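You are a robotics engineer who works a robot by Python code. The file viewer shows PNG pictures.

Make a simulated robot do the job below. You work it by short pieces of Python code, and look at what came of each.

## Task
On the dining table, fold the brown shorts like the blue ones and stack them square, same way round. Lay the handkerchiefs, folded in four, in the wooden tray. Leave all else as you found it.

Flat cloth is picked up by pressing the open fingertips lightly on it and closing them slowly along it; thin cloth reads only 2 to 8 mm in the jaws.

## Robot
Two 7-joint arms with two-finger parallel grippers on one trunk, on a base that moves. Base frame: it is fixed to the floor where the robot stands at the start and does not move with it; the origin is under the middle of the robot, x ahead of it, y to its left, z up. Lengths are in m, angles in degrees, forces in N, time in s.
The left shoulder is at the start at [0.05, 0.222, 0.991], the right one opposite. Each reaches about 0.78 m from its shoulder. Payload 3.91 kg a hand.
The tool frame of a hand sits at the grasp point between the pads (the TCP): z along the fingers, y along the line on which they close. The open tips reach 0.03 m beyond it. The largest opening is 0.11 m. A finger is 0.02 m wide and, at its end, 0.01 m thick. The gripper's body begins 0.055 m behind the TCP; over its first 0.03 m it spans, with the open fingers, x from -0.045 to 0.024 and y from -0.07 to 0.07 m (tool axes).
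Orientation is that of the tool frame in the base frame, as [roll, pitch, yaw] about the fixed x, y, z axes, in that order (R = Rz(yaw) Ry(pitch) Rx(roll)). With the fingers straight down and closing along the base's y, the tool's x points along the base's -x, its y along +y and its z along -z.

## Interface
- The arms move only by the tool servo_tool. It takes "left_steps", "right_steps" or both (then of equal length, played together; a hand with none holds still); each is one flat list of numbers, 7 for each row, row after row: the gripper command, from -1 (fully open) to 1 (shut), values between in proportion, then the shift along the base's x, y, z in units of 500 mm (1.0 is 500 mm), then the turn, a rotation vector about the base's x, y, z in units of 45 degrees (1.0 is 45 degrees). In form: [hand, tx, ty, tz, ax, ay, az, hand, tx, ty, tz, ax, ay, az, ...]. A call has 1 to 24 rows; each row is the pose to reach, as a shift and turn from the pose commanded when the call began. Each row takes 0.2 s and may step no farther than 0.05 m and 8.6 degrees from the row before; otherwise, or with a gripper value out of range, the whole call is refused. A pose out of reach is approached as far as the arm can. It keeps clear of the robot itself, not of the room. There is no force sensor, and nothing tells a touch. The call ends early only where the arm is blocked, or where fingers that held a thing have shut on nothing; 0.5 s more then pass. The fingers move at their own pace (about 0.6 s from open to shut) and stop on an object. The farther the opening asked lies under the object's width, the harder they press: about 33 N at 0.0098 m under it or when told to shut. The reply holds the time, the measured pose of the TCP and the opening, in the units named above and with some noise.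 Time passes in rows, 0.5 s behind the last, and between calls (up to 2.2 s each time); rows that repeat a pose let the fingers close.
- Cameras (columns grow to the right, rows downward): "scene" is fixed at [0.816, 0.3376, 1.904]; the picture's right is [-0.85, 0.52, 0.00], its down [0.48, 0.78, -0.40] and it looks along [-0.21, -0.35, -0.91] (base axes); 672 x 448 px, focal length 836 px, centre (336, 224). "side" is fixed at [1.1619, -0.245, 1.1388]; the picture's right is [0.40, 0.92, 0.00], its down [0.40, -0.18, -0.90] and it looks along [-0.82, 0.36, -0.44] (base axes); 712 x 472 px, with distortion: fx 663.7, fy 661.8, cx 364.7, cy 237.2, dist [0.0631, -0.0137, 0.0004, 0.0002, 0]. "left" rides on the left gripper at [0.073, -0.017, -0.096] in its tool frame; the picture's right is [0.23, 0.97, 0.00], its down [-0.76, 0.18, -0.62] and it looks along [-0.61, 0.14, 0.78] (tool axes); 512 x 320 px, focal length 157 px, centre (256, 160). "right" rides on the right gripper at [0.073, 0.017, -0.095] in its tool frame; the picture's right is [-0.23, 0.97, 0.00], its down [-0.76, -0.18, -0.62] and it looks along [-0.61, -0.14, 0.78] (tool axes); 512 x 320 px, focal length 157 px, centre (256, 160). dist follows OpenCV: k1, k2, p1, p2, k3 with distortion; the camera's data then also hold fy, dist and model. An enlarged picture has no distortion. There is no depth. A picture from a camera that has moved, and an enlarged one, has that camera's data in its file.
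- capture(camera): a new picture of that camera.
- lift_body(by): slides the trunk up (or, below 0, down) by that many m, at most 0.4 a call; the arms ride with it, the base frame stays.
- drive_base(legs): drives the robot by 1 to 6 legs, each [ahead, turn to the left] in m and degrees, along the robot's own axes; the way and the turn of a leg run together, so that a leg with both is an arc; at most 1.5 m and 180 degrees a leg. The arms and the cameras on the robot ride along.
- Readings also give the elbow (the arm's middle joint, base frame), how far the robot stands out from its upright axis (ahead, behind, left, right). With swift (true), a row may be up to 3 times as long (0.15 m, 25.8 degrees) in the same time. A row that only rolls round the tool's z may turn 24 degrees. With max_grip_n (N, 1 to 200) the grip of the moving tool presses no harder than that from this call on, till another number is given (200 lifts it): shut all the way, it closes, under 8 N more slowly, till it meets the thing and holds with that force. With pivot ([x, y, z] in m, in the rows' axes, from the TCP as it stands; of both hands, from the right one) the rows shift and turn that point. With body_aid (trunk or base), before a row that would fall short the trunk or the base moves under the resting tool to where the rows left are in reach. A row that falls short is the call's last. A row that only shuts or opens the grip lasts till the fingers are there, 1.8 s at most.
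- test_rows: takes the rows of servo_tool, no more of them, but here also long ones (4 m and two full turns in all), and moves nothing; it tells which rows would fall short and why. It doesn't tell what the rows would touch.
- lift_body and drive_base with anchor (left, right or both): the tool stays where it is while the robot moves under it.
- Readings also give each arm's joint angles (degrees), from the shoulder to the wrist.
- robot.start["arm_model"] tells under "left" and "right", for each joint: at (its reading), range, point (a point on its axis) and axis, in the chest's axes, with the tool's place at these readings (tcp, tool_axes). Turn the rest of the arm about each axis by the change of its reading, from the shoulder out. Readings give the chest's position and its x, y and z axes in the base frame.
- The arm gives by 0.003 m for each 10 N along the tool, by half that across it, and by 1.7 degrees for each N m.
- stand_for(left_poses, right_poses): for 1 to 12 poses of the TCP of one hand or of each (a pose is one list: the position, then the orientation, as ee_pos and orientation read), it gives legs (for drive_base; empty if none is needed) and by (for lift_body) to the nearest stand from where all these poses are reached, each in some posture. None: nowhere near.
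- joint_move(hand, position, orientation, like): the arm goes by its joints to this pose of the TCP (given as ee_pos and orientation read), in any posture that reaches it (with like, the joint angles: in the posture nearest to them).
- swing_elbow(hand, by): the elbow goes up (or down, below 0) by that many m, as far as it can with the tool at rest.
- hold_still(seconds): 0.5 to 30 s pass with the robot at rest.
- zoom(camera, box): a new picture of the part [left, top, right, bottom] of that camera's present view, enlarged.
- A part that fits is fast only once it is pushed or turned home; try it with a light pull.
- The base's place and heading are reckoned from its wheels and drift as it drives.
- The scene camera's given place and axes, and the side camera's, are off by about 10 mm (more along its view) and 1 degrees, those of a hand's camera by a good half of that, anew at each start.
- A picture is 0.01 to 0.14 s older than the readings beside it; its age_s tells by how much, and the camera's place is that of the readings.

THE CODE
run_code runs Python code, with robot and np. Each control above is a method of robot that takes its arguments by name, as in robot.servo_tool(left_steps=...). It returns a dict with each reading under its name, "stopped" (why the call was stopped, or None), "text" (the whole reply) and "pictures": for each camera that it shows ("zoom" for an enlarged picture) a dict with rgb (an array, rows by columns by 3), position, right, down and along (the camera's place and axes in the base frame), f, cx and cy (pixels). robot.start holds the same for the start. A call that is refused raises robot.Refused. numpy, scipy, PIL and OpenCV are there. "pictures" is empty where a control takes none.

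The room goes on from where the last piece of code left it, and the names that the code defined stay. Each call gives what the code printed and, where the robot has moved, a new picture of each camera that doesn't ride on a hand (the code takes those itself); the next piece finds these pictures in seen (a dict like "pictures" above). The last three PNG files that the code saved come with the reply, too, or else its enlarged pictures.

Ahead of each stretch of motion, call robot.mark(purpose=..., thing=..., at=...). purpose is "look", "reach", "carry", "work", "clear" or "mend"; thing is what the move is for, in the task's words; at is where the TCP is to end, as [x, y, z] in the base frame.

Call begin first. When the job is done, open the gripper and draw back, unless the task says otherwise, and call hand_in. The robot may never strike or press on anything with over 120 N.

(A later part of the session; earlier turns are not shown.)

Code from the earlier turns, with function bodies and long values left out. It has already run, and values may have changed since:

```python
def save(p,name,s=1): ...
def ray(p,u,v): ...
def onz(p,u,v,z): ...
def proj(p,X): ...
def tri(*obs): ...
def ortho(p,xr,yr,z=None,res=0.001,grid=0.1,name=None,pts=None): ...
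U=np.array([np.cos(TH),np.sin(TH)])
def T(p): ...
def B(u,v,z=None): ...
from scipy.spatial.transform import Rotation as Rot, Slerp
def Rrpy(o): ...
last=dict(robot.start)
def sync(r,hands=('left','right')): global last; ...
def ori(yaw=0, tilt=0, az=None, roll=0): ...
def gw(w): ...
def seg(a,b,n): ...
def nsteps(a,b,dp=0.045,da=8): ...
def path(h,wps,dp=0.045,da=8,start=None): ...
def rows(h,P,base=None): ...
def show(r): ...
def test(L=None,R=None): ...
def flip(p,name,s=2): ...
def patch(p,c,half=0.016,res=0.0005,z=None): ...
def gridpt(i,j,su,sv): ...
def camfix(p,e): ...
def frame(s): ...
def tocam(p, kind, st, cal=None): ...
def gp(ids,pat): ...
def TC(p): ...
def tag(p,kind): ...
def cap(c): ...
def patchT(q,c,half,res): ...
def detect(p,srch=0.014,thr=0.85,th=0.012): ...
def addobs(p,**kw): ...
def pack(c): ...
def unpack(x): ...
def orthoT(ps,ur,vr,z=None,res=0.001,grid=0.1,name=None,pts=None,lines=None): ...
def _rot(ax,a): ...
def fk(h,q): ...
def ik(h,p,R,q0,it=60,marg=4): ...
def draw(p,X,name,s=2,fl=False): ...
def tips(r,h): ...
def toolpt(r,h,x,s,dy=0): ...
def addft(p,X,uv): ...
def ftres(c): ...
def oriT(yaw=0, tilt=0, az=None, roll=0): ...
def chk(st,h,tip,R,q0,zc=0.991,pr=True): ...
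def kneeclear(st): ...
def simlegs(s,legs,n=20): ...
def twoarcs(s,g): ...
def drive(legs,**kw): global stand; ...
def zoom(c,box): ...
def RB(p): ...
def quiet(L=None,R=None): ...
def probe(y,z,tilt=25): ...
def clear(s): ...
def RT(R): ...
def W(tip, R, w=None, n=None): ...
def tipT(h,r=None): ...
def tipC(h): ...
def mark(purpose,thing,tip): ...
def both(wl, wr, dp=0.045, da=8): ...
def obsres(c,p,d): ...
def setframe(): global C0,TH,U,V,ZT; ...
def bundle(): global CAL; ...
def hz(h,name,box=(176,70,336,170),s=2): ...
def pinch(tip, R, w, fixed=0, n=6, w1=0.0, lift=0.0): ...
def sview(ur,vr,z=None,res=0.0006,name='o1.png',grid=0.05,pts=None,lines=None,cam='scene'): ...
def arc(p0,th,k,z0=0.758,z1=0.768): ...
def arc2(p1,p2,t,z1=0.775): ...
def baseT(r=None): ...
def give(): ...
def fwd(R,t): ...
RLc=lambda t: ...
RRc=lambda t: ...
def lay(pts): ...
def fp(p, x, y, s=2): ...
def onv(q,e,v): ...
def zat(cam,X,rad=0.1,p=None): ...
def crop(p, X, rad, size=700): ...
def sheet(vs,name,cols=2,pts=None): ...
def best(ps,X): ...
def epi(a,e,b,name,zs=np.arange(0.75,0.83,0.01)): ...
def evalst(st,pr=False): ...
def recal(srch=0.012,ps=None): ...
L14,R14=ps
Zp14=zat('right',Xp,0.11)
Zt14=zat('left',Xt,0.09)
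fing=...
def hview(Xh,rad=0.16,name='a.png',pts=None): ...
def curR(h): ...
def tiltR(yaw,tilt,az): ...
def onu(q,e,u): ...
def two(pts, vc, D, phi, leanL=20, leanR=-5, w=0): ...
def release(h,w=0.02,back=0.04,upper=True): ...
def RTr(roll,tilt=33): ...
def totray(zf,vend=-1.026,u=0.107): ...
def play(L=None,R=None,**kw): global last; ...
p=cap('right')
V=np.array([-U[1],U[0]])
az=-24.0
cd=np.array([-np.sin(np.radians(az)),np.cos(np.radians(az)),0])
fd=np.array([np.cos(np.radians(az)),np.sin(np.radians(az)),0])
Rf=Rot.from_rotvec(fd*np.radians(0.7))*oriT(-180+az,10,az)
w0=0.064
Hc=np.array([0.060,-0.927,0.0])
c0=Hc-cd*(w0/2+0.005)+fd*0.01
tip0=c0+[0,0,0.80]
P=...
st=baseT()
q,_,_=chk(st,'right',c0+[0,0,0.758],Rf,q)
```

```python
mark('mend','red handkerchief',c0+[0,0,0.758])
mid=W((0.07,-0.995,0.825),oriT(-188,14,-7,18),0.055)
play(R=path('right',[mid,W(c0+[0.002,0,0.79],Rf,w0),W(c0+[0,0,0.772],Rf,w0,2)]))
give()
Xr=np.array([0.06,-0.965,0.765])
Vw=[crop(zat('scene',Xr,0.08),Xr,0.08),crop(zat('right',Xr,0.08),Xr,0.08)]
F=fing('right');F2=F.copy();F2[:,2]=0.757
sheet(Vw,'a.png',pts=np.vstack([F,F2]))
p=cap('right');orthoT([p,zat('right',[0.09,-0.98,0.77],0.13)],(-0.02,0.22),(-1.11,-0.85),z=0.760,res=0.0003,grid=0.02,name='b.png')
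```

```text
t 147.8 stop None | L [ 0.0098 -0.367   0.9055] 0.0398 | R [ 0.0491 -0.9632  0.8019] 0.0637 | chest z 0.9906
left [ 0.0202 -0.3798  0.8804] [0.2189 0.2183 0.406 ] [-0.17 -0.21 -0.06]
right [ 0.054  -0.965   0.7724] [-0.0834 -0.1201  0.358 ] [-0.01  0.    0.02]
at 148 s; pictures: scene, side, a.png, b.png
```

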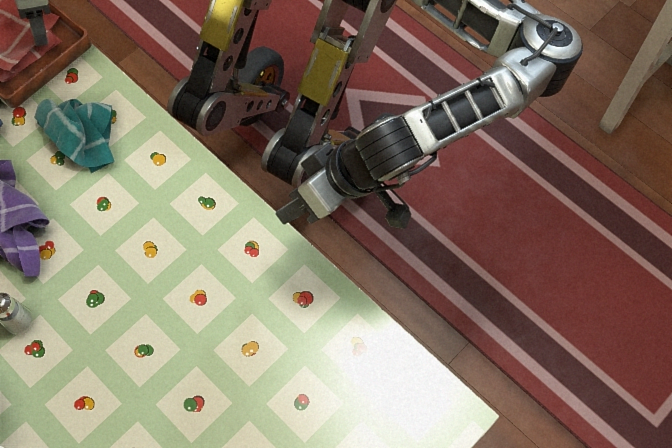

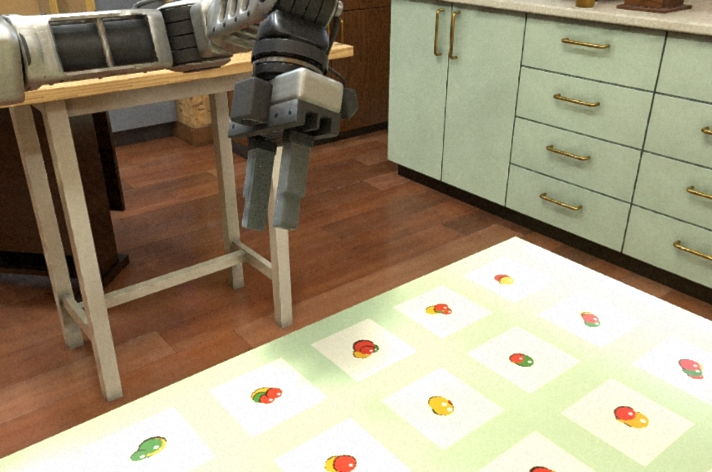

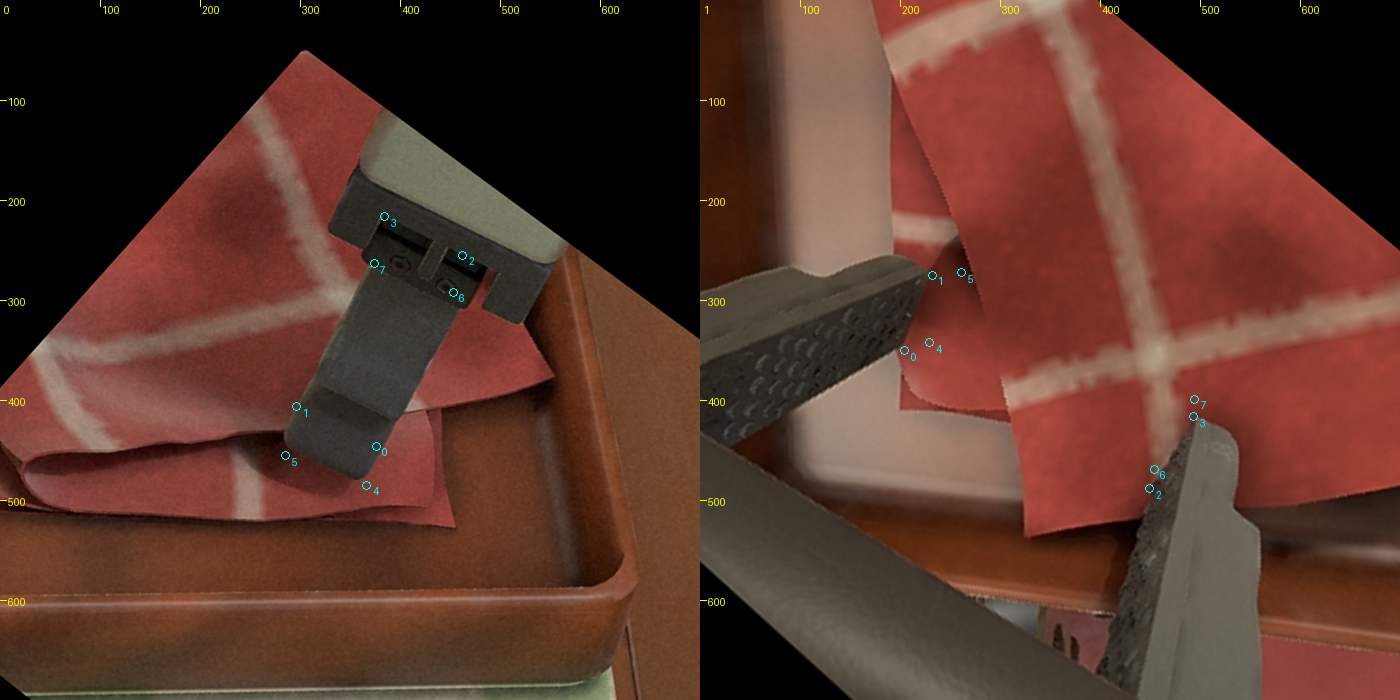

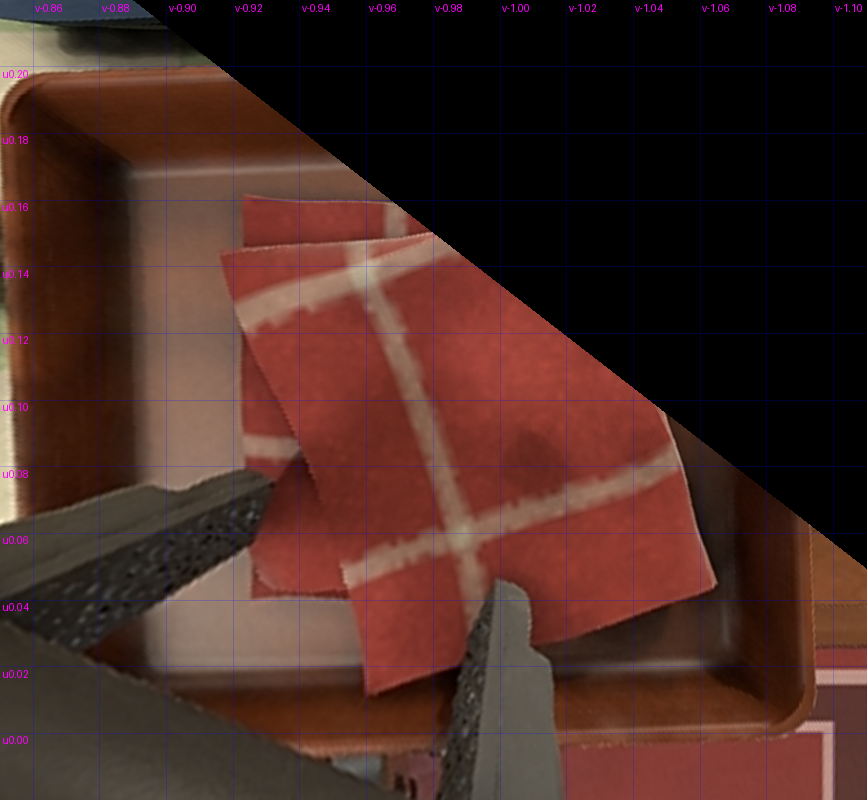

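```python
w0=0.068
Hc=np.array([0.0605,-0.9235,0.0]);c0=Hc-cd*(w0/2+0.005)+fd*0.01
print('dragger',Hc-cd*(w0+0.01))
play(R=path('right',[W(c0+[0,0,0.762],Rf,w0,1),W(c0+[0,0,0.757],Rf,w0,2)]))
give()
Vw=[crop(zat('scene',Xr,0.08),Xr,0.08),crop(zat('right',Xr,0.08),Xr,0.08)]
sheet(Vw,'a.png')
```

```text
dragger [ 0.0288 -0.9948  0.    ]
t 148.7 stop None | L [ 0.0097 -0.3669  0.9056] 0.0398 | R [ 0.0491 -0.9611  0.7886] 0.0677 | chest z 0.9907
left [ 0.0201 -0.3796  0.8805] [0.0556 0.4109 0.4854] [-0.07 -0.2  -0.06]
right [ 0.054  -0.963   0.7591] [0.2538 0.2288 2.0574] [-0.11  0.02  0.1 ]
at 149 s; pictures: scene, side, a.png
```

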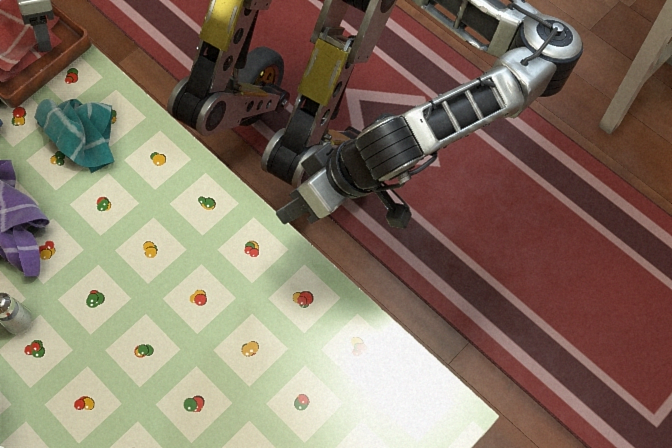

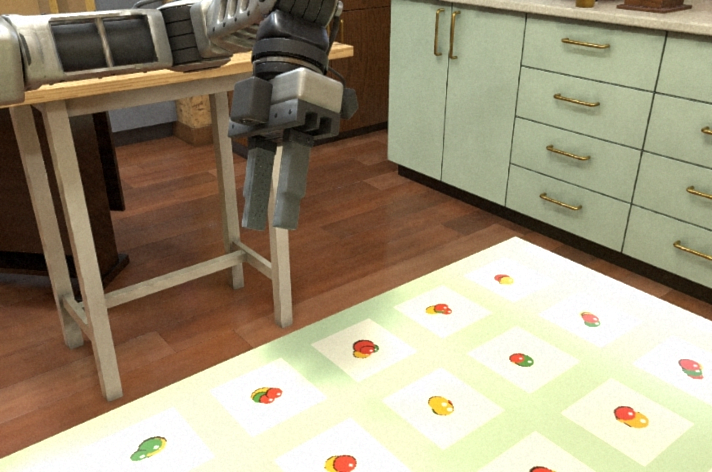

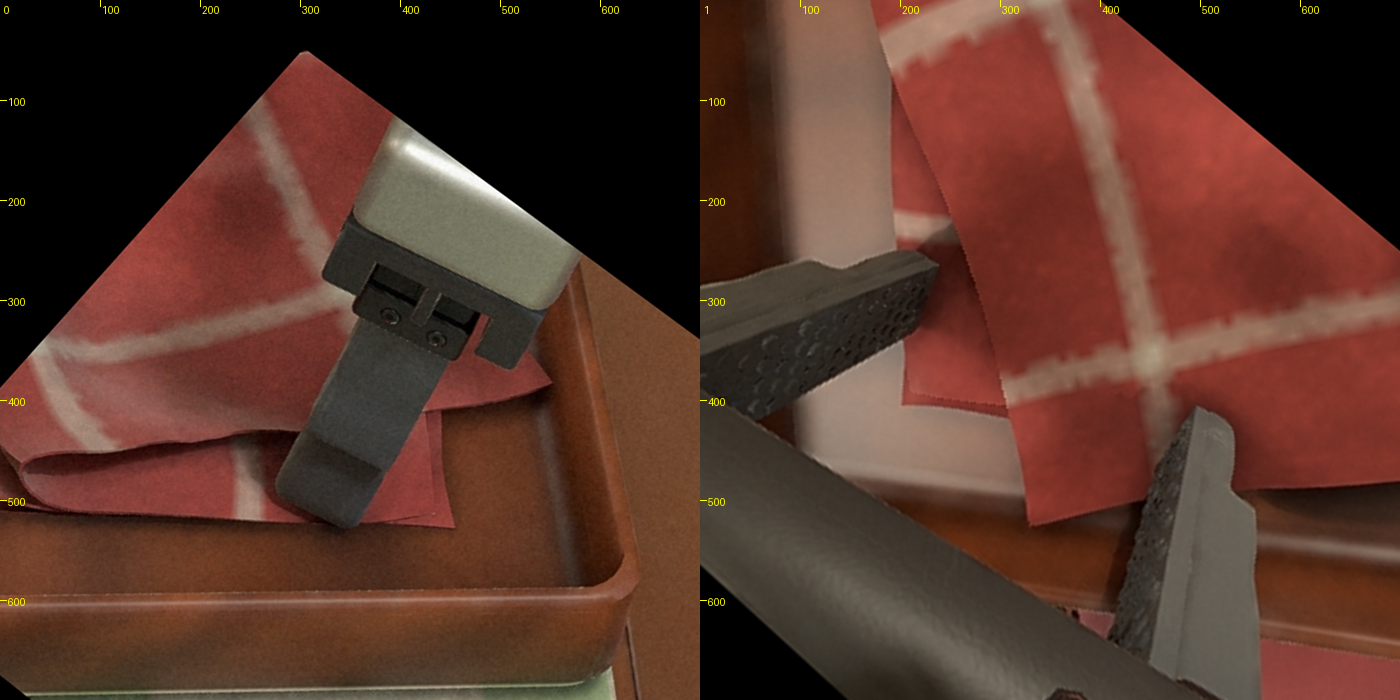

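```python
def pinch2(tip,R,w,fixed,n,w1,lift=0.0):
    # as pinch, but the opening runs one row behind the arm (the fingers are quicker)
    y=R.apply([0,1,0]);out=[]
    for k in range(1,n+2):
        a=min(k,n)/n;b=(k-1)/n
        out.append(W(np.array(tip)+fixed*y*(w-w1)*a/2+[0,0,lift*a],R,w+(w1-w)*b,1))
    return out
mark('mend','red handkerchief',c0+cd*0.02+[0,0,0.758])
play(R=path('right',pinch2(c0+[0,0,0.7573],Rf,w0,-1,7,0.028,lift=0.0005)))
give()
Vw=[crop(zat('scene',Xr,0.1),Xr,0.1),crop(zat('right',Xr,0.1),Xr,0.1)]
sheet(Vw,'a.png')
```

```text
t 151.0 stop None | L [ 0.0097 -0.3669  0.9056] 0.0398 | R [ 0.0577 -0.9433  0.7888] 0.028 | chest z 0.9906
left [ 0.0201 -0.3796  0.8805] [0.0521 0.3672 0.506 ] [-0.17 -0.21 -0.06]
right [ 0.0625 -0.9451  0.7592] [ 0.6281 -0.2188  1.2035] [-0.19  0.13 -0.21]
at 151 s; pictures: scene, side, a.png
```

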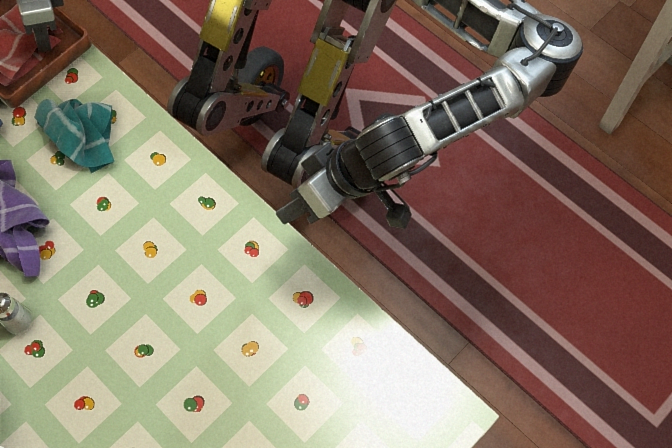

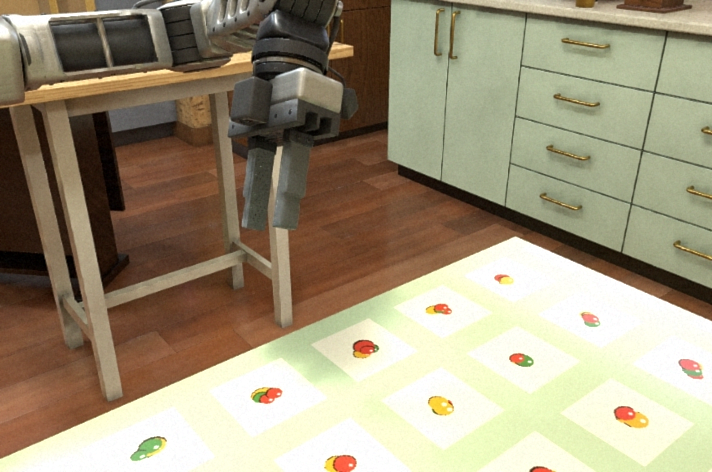

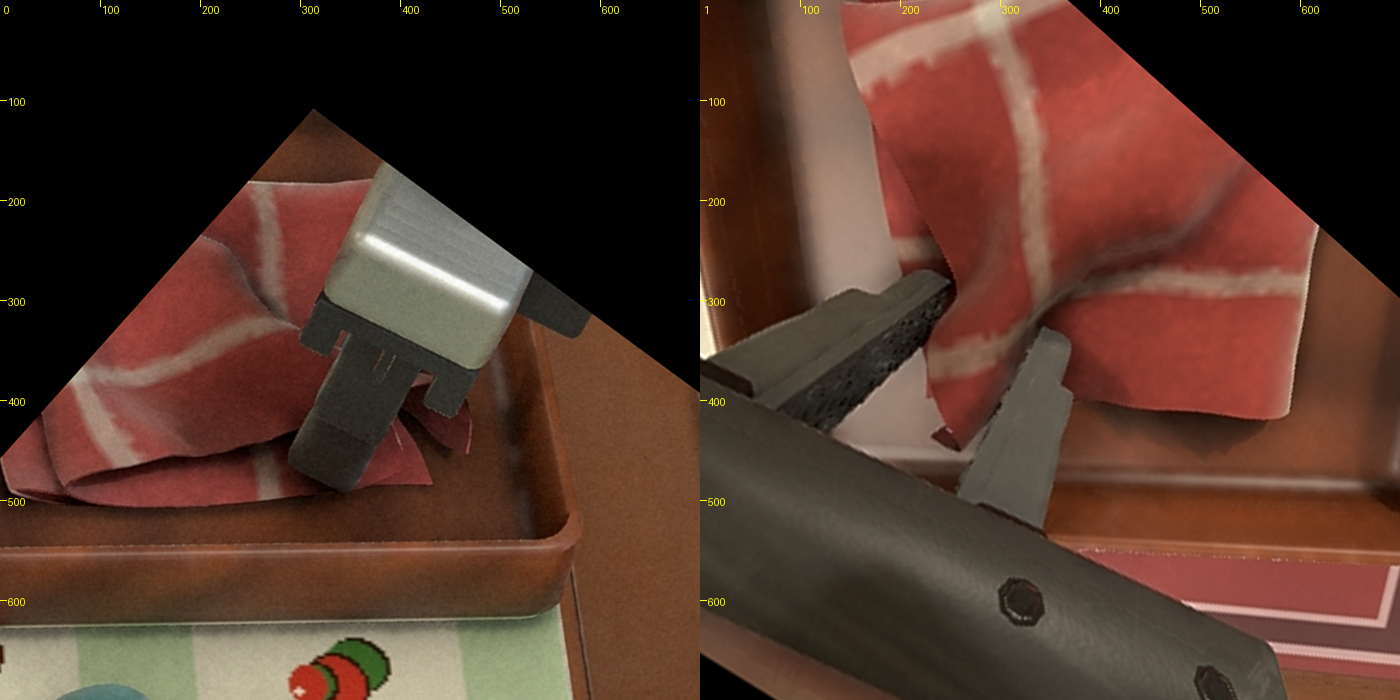

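```python
tipn=tipC('right');Dg=tipn-cd*(0.028/2+0.005)   # dragger tip centre
def about(Dg,ang,w):
    R=Rot.from_rotvec(fd*np.radians(ang))*Rf
    return Dg-R.apply([0,1,0])*(w/2+0.005)+[0,0,0.005*np.sin(np.radians(ang))],R
t1,R1=about(Dg,7,0.028);t2,R2=about(Dg,14,0.034);t3,R3=about(Dg,15,0.046)
P=path('right',[W(t1,R1,0.028,1),W(t2,R2,0.028,1),W(t3,R3,0.034,1),W(t3,R3,0.046,1),W(t3+[0.004,0,0.03],R3,0.046,2),W((0.095,-0.93,0.85),oriT(-190,8,-10,8),0.046)])
print(len(P),quiet(R=P))
```

```text
9 every row is in reach
at 151 s; pictures: scene, side
```

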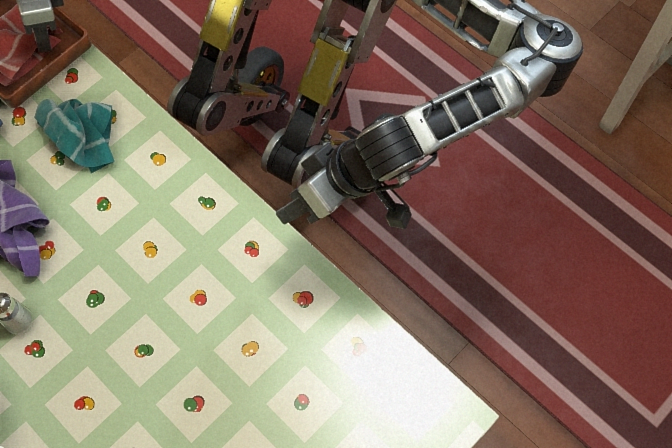

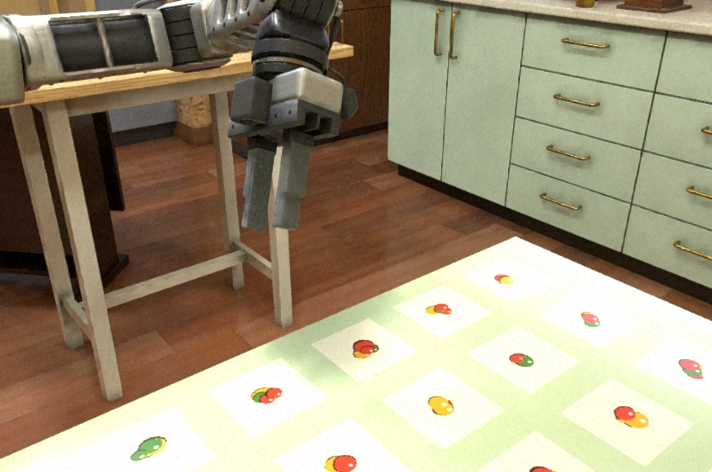

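```python
mark('clear','red handkerchief',(0.095,-0.93,0.85))
play(R=P)
Xr=np.array([0.1,-0.975,0.765])
Vw=[crop(zat('scene',Xr,0.1),Xr,0.1),crop(zat('right',Xr,0.1),Xr,0.1)]
sheet(Vw,'a.png')
p=cap('right');orthoT([p,zat('right',[0.09,-0.98,0.77],0.13)],(-0.02,0.22),(-1.11,-0.85),z=0.763,res=0.0003,grid=0.02,name='b.png')
```

```text
t 153.3 stop None | L [ 0.0098 -0.3669  0.9056] 0.0398 | R [ 0.0912 -0.9331  0.8804] 0.0458 | chest z 0.9905
at 153 s; pictures: scene, side, a.png, b.png
```

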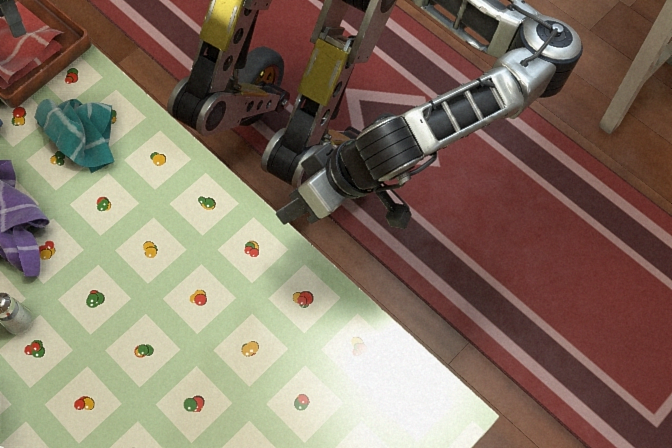

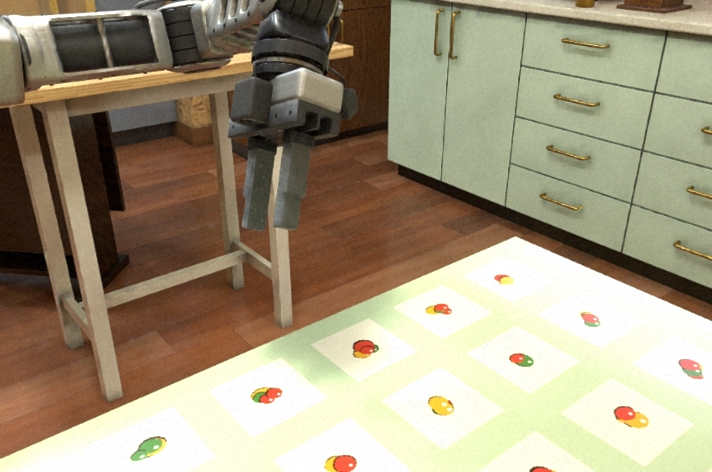

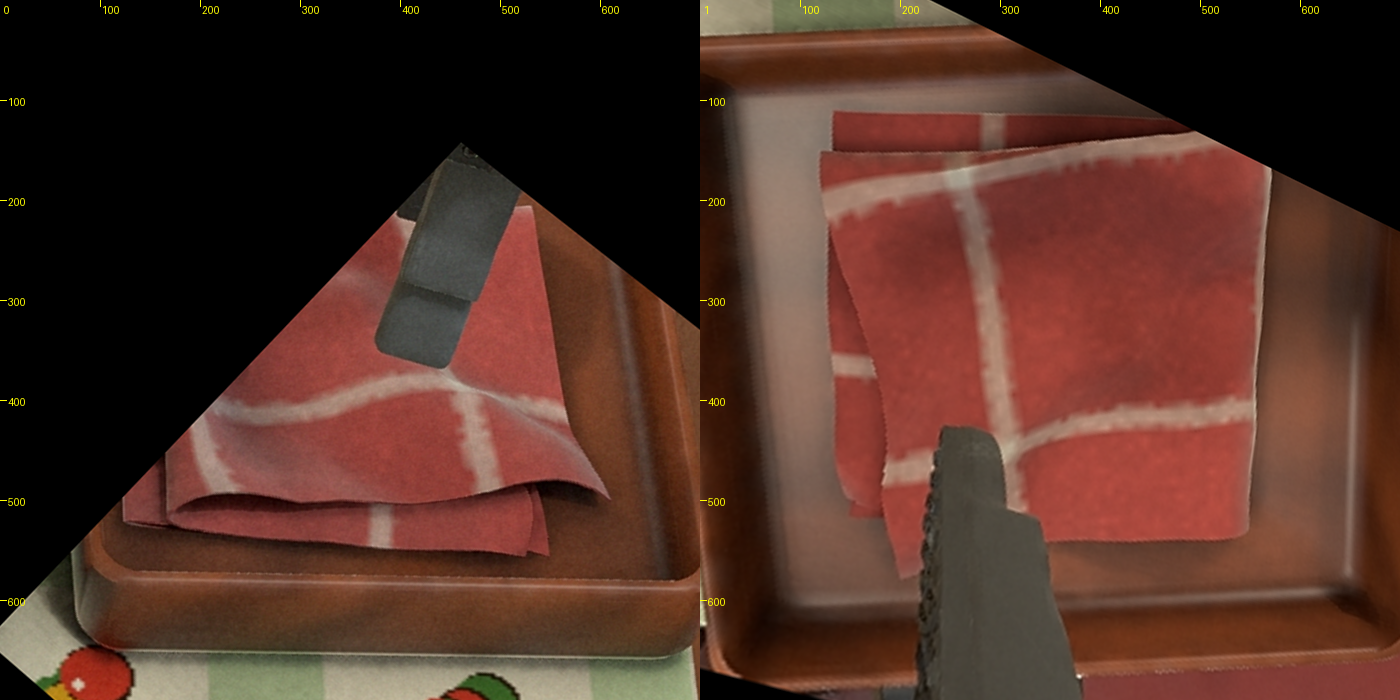

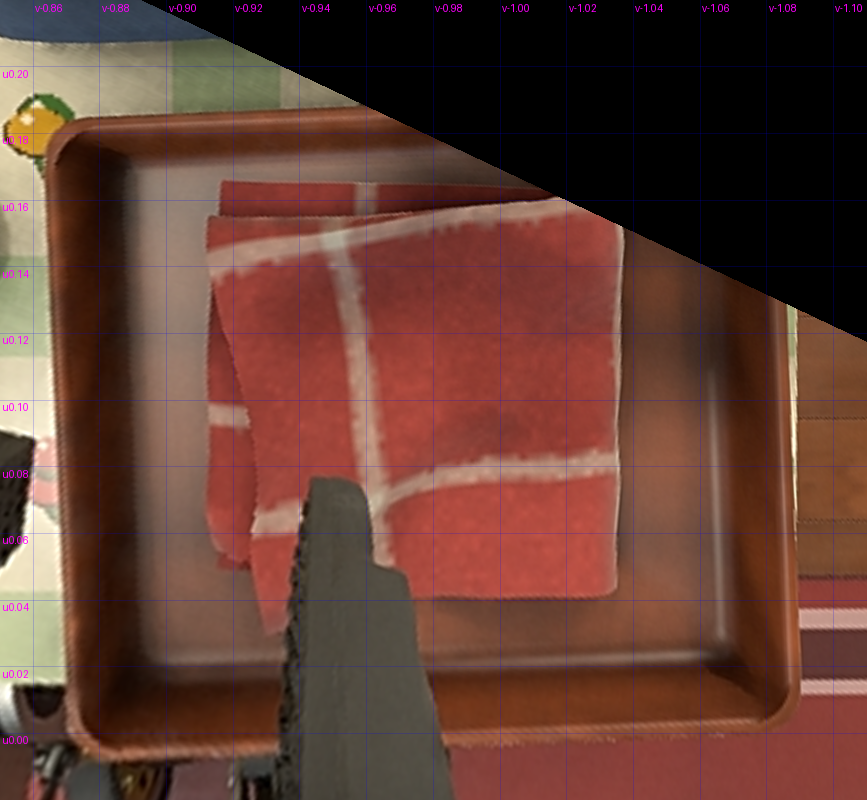

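```python
Xt=np.array([0.14,-0.755,0.775])
Vt=hview(Xt,0.1,'a.png')
for v in Vt: print(v['position'])
```

```text
[-0.0349 -0.2655  0.9541]
[ 0.4907 -0.6508  1.1384]
[0.3213 0.0002 1.9131]
[ 0.1366 -0.9714  0.9761]
at 153 s; pictures: a.png
```

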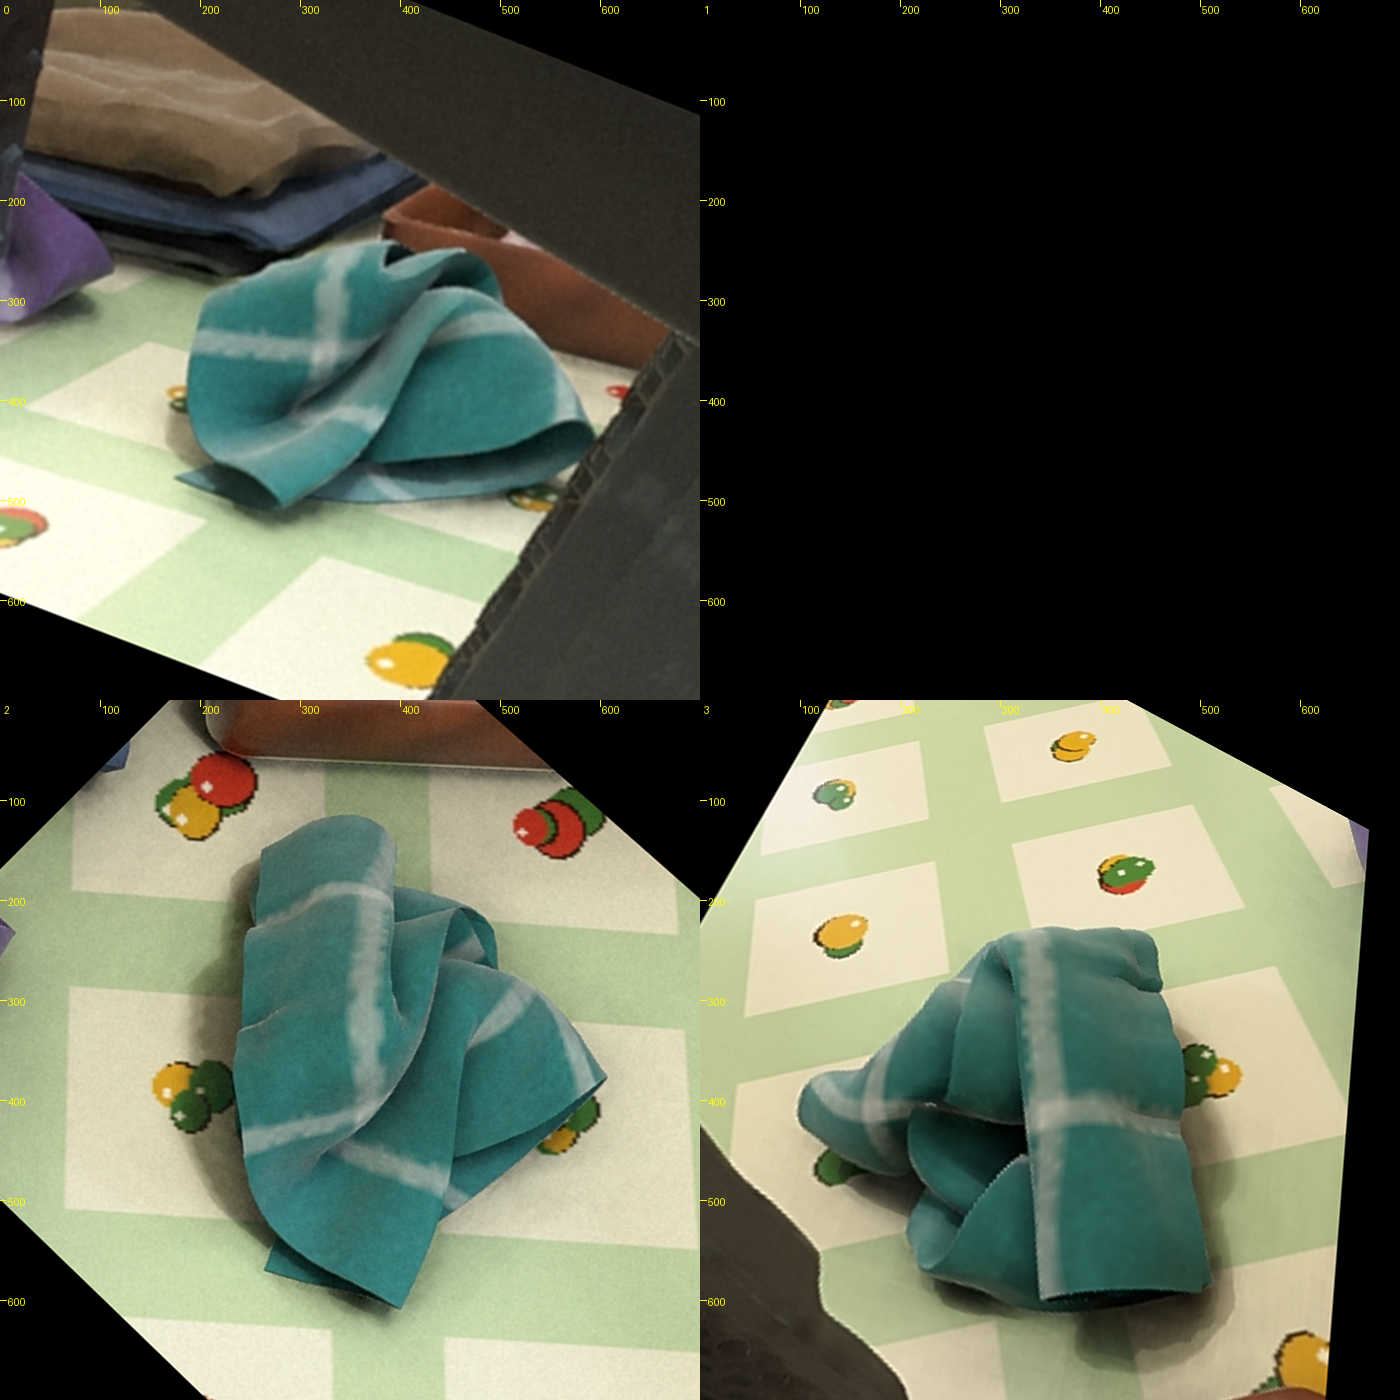

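```python
Xp=np.array([0.135,-0.705,0.765])
Vp=[crop(zat('left',Xp,0.05),Xp,0.05),crop(zat('scene',Xp,0.05),Xp,0.05)]
for v in Vp:
    im=v['rgb'].astype(float);v['rgb']=np.clip(255*(im/255)**0.7,0,255).astype(np.uint8)
sheet(Vp,'a.png')
print('P',tri((Vt[2],400,608),(Vt[0],281,506)));print('Q',tri((Vt[2],264,570),(Vt[0],175,478)))
print('E stripe',tri((Vt[2],447,487),(Vt[0],383,420)))
print('loop',tri((Vt[2],606,378),(Vt[0],592,432)))
```

```text
P (array([ 0.1249, -0.6805,  0.7575]), [0.0007603345178981188, 0.0007603345178980935])
Q (array([ 0.1619, -0.6952,  0.7493]), [0.0004186044742164599, 0.00041860447421655263])
E stripe (array([ 0.1128, -0.7117,  0.7743]), [0.00013713549590595793, 0.00013713549590596395])
loop (array([ 0.0656, -0.7536,  0.7712]), [0.0008969289297793892, 0.0008969289297794703])
at 153 s; pictures: a.png
```

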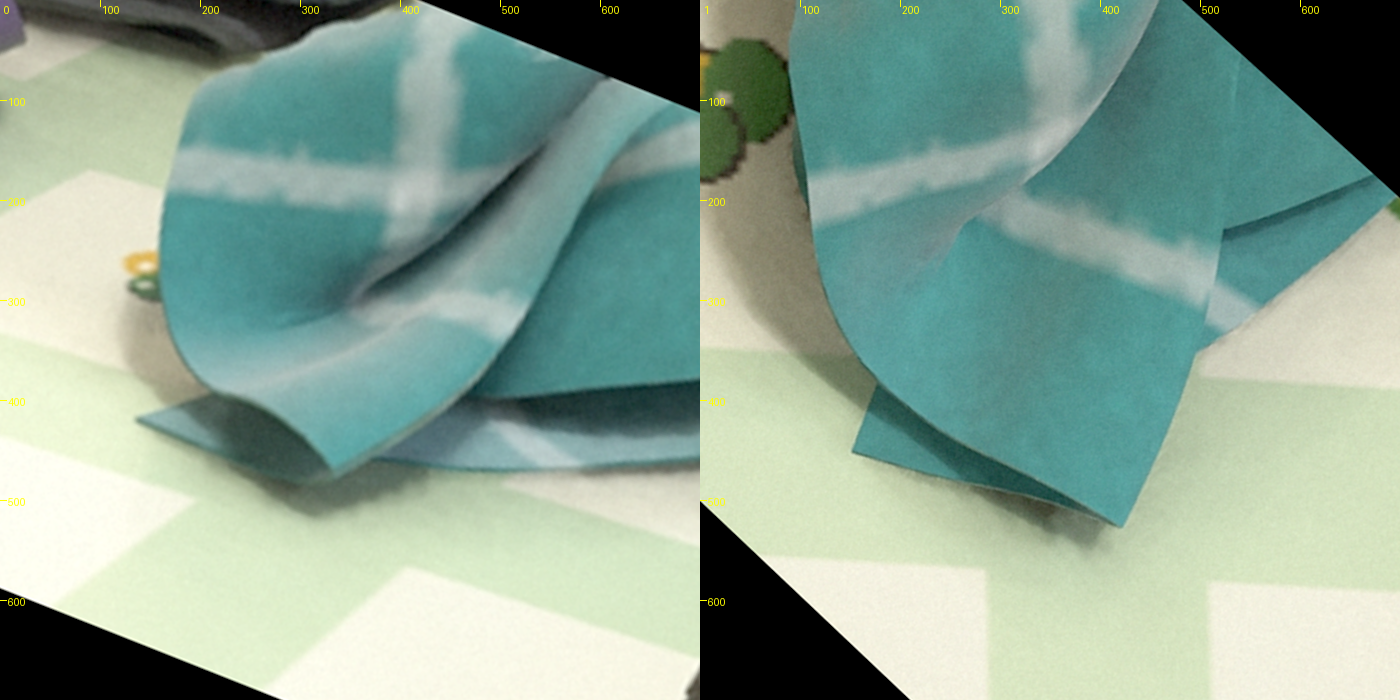

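```python
print('C',tri((Vt[2],262,150),(Vt[3],510,590)))
print('far stripe end',tri((Vt[2],248,225),(Vt[3],480,425)))
print('cross',tri((Vt[2],372,195),(Vt[3],345,408)))
print('near stripe end',tri((Vt[2],385,140),(Vt[3],345,597)))
Xp=np.array([0.15,-0.80,0.775])
Vp=[crop(zat('right',Xp,0.055),Xp,0.055),crop(zat('scene',Xp,0.055),Xp,0.055)]
for v in Vp:
    im=v['rgb'].astype(float);v['rgb']=np.clip(255*(im/255)**0.6,0,255).astype(np.uint8)
sheet(Vp,'a.png')
for k in('R14','Zt14'):
    x=globals()[k];print(k,type(x), [ (y['kind'],TC(y)['position']) for y in (x if isinstance(x,list) else [x])])
```

```text
C (array([ 0.164 , -0.8336,  0.7604]), [0.0008848424597523964, 0.0008848424597524388])
far stripe end (array([ 0.1689, -0.7947,  0.7765]), [0.0006250137454502231, 0.0006250137454502209])
cross (array([ 0.1356, -0.7959,  0.7944]), [0.0003111612476928581, 0.0003111612476928403])
near stripe end (array([ 0.127 , -0.833 ,  0.7708]), [0.0008521278810016239, 0.0008521278810015583])
R14 <class 'dict'> [('right', array([ 0.2024, -0.8211,  1.0981]))]
Zt14 <class 'dict'> [('left', array([ 0.104 , -0.6098,  1.0837]))]
at 153 s; pictures: a.png
```

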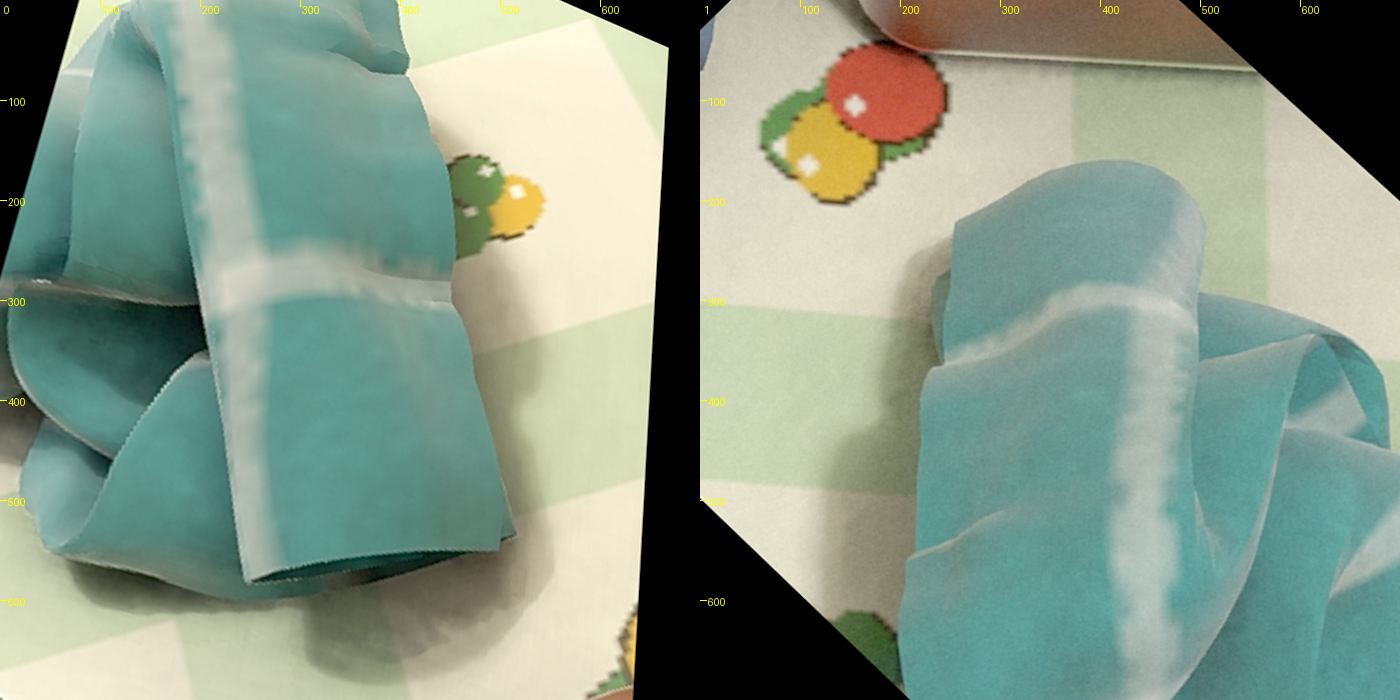

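```python
Xt=np.array([0.135,-0.755,0.775])
Vs=[crop(Zt14,Xt,0.09),crop(R14,Xt,0.09)]
for v in Vs:
    im=v['rgb'].astype(float);v['rgb']=np.clip(255*(im/255)**0.7,0,255).astype(np.uint8)
sheet(Vs,'a.png')
Xq=np.array([0.32,-0.70,0.775])
Vu=[crop(Zp14,Xq,0.11),crop(zat('scene',Xq,0.11),Xq,0.11),crop(zat('left',Xq,0.11),Xq,0.11),crop(zat('right',Xq,0.11),Xq,0.11)]
sheet(Vu,'b.png')
print([v['position'] for v in Vu])
```

```text
[array([ 0.2024, -0.8211,  1.0981]), array([0.3213, 0.0002, 1.9131]), array([-0.0349, -0.2655,  0.9541]), array([ 0.1366, -0.9714,  0.9761])]
at 153 s; pictures: a.png, b.png
```

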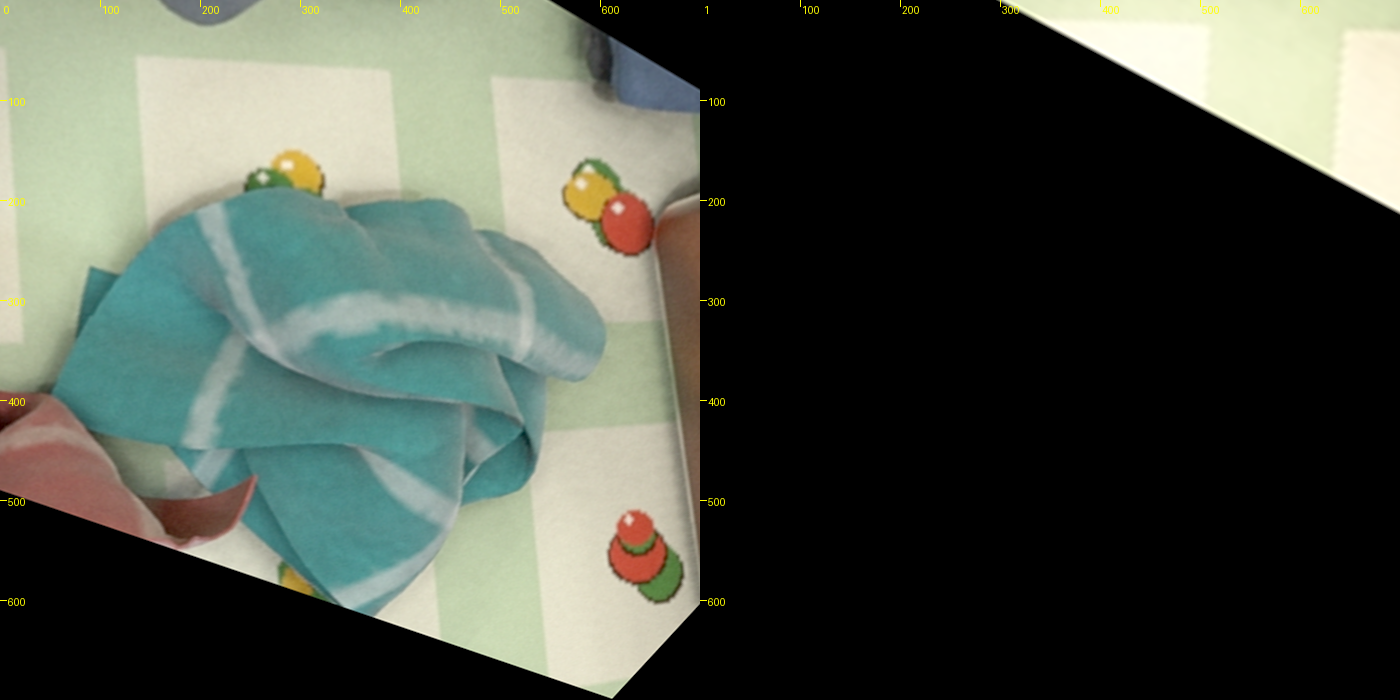

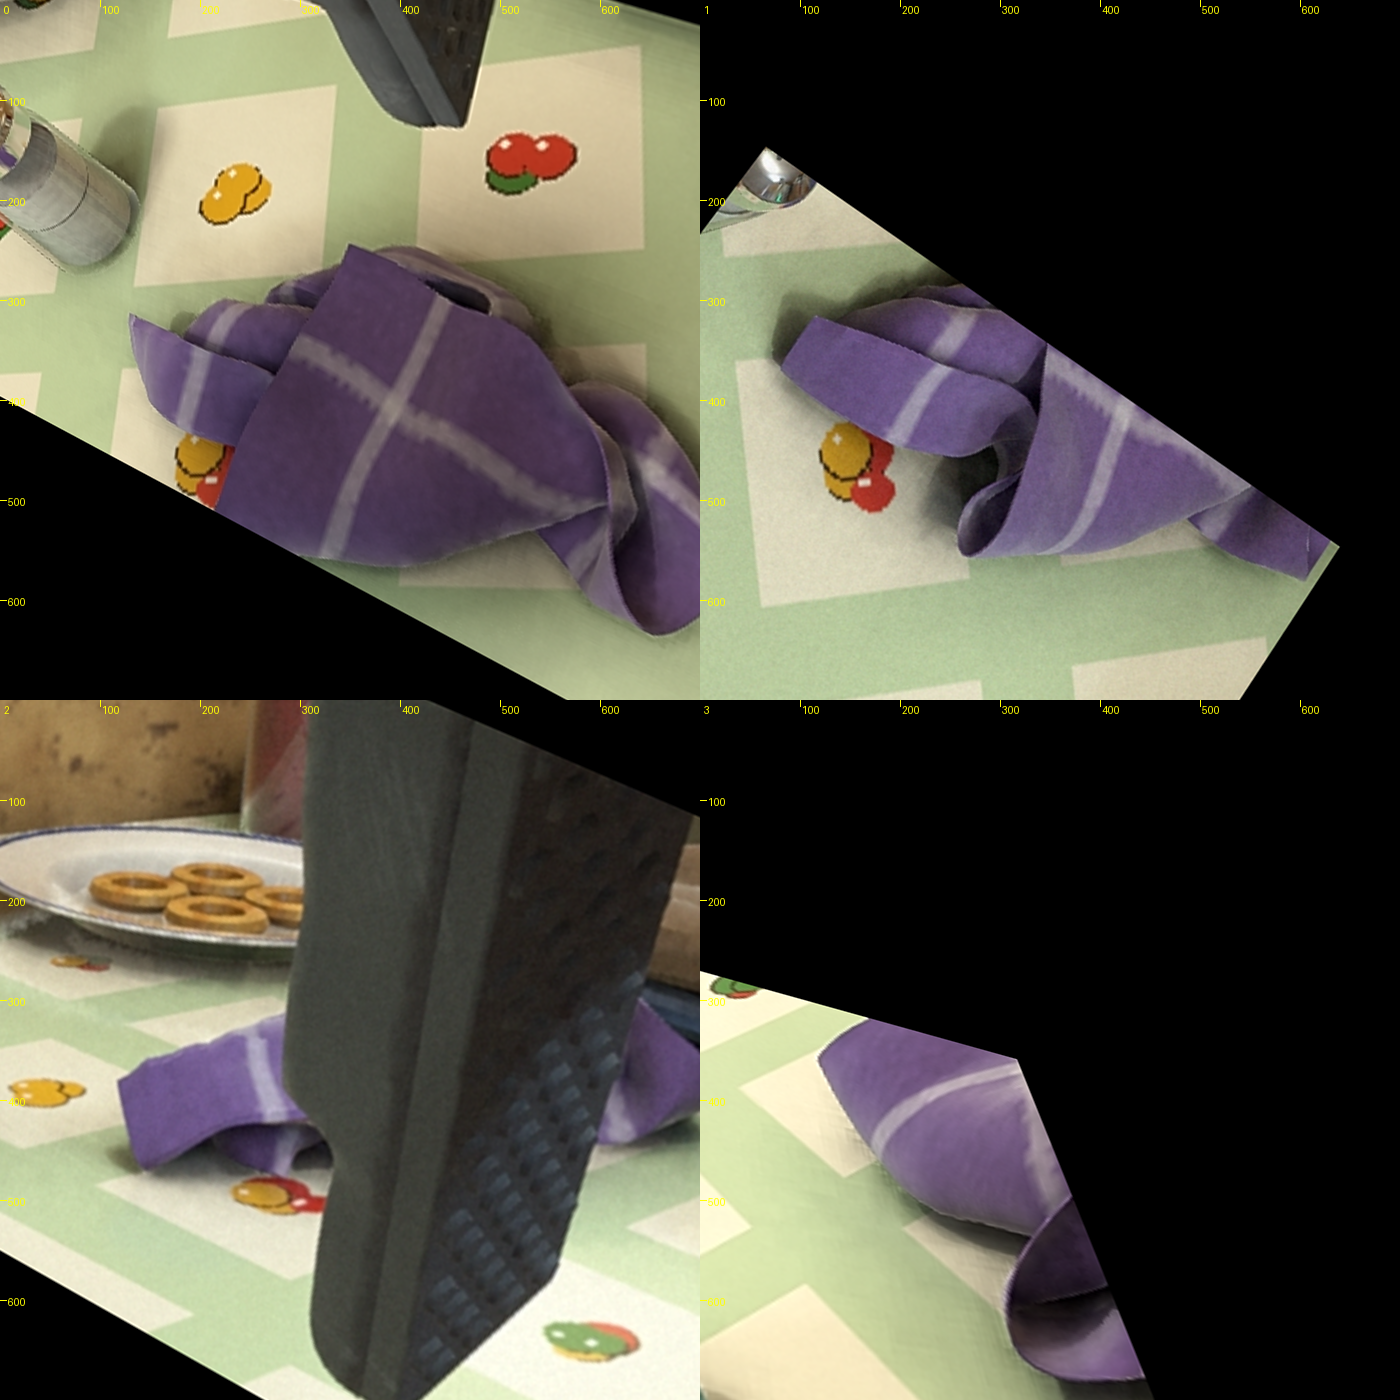

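```python
print([ (j['range']) for j in robot.start['arm_model']['right']['joints']] if 'joints' in robot.start['arm_model']['right'] else robot.start['arm_model']['right'])
RC=oriT(-90,0)
tC=np.array([0.162,-0.821,0.795])
P=path('right',[W((0.135,-0.865,0.85),oriT(-135,0),0.04),W(tC+[0,0,0.025],RC,0.04),W(tC,RC,0.04,2)],da=8.4)
print(len(P),quiet(R=P))
```

```text
{'at': [124.09, 38.93, -88.93, 115.63, -56.16, 98.17, -100.58], 'range': [[-66.0, 170.0], [-23.0, 147.0], [-147.0, 147.0], [2.0, 144.0], [-164.0, 164.0], [-115.0, 115.0], [-172.0, 172.0]], 'point': [[0.05, -0.1578, 0.0], [0.05, -0.2222, 0.0], [0.1075, -0.2783, 0.0389], [0.2519, -0.3937, 0.1371], [0.2846, -0.3086, 0.1613], [0.3201, -0.1181, 0.1893], [0.3202, -0.118, 0.1343]], 'axis': [[0.0, -1.0, 0.0], [0.5604, 0.0, -0.8282], [0.6442, -0.6284, 0.436], [-0.5701, -0.0145, 0.8215], [0.181, 0.973, 0.1428], [-0.9831, 0.1831, -0.0011], [0.0012, 0.0005, -1.0]], 'slides': [False, False, False, False, False, False, False], 'tcp': [0.3203, -0.118, -0.0007], 'tool_axes': [[-1.0, -0.0006, -0.0012], [-0.0006, 1.0, 0.0005], [0.0012, 0.0005, -1.0]], 'ax': array([[ 0.    , -1.    ,  0.    ],
       [ 0.5604,  0.    , -0.8282],
       [ 0.6442, -0.6284,  0.436 ],
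       [-0.5701, -0.0145,  0.8215],
       [ 0.181 ,  0.9731,  0.1428],
       [-0.9831,  0.1831, -0.0011],
       [ 0.0012,  0.0005, -1.    ]]), 'pt': array([[ 0.05  , -0.1578,  0.    ],
       [ 0.05  , -0.2222,  0.    ],
       [ 0.1075, -0.2783,  0.0389],
       [ 0.2519, -0.3937,  0.1371],
       [ 0.2846, -0.3086,  0.1613],
       [ 0.3201, -0.1181,  0.1893],
       [ 0.3202, -0.118 ,  0.1343]]), 'rg': array([[ -66.,  170.],
       [ -23.,  147.],
       [-147.,  147.],
       [   2.,  144.],
       [-164.,  164.],
       [-115.,  115.],
       [-172.,  172.]])}
15 every row is in reach
at 153 s; pictures: scene, side
```

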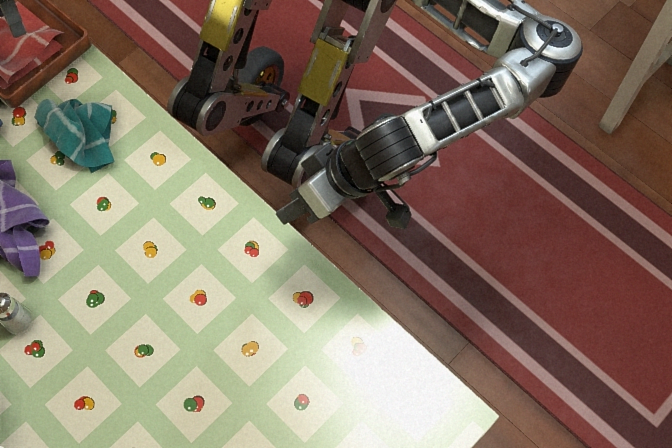

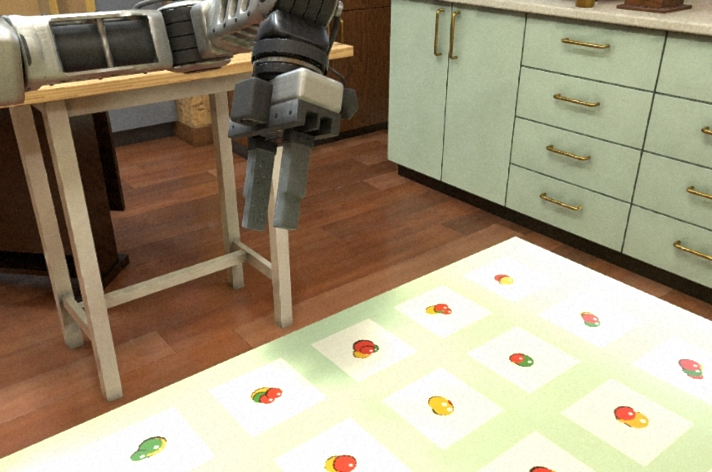

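```python
mark('reach','teal handkerchief',(0.162,-0.821,0.765))
P=path('right',[W((0.135,-0.865,0.85),oriT(-135,0),0.04),W(tC+[0,0,0.025],RC,0.04),W(tC,RC,0.04,1),W((0.162,-0.821,0.768),RC,0.04,2)],da=8.4)
play(R=P)
Xp=np.array([0.155,-0.81,0.77])
def gam(vs,g=0.65):
    for v in vs: v['rgb']=np.clip(255*(v['rgb']/255.)**g,0,255).astype(np.uint8)
    return vs
Vp=gam([crop(zat('right',Xp,0.06),Xp,0.06),crop(zat('scene',Xp,0.06),Xp,0.06),crop(zat('left',Xp,0.06),Xp,0.06)])
sheet(Vp,'a.png')
```

```text
t 156.8 stop None | L [ 0.0098 -0.3669  0.9055] 0.0398 | R [ 0.1624 -0.8204  0.7979] 0.0398 | chest z 0.99
at 157 s; pictures: scene, side, a.png
```

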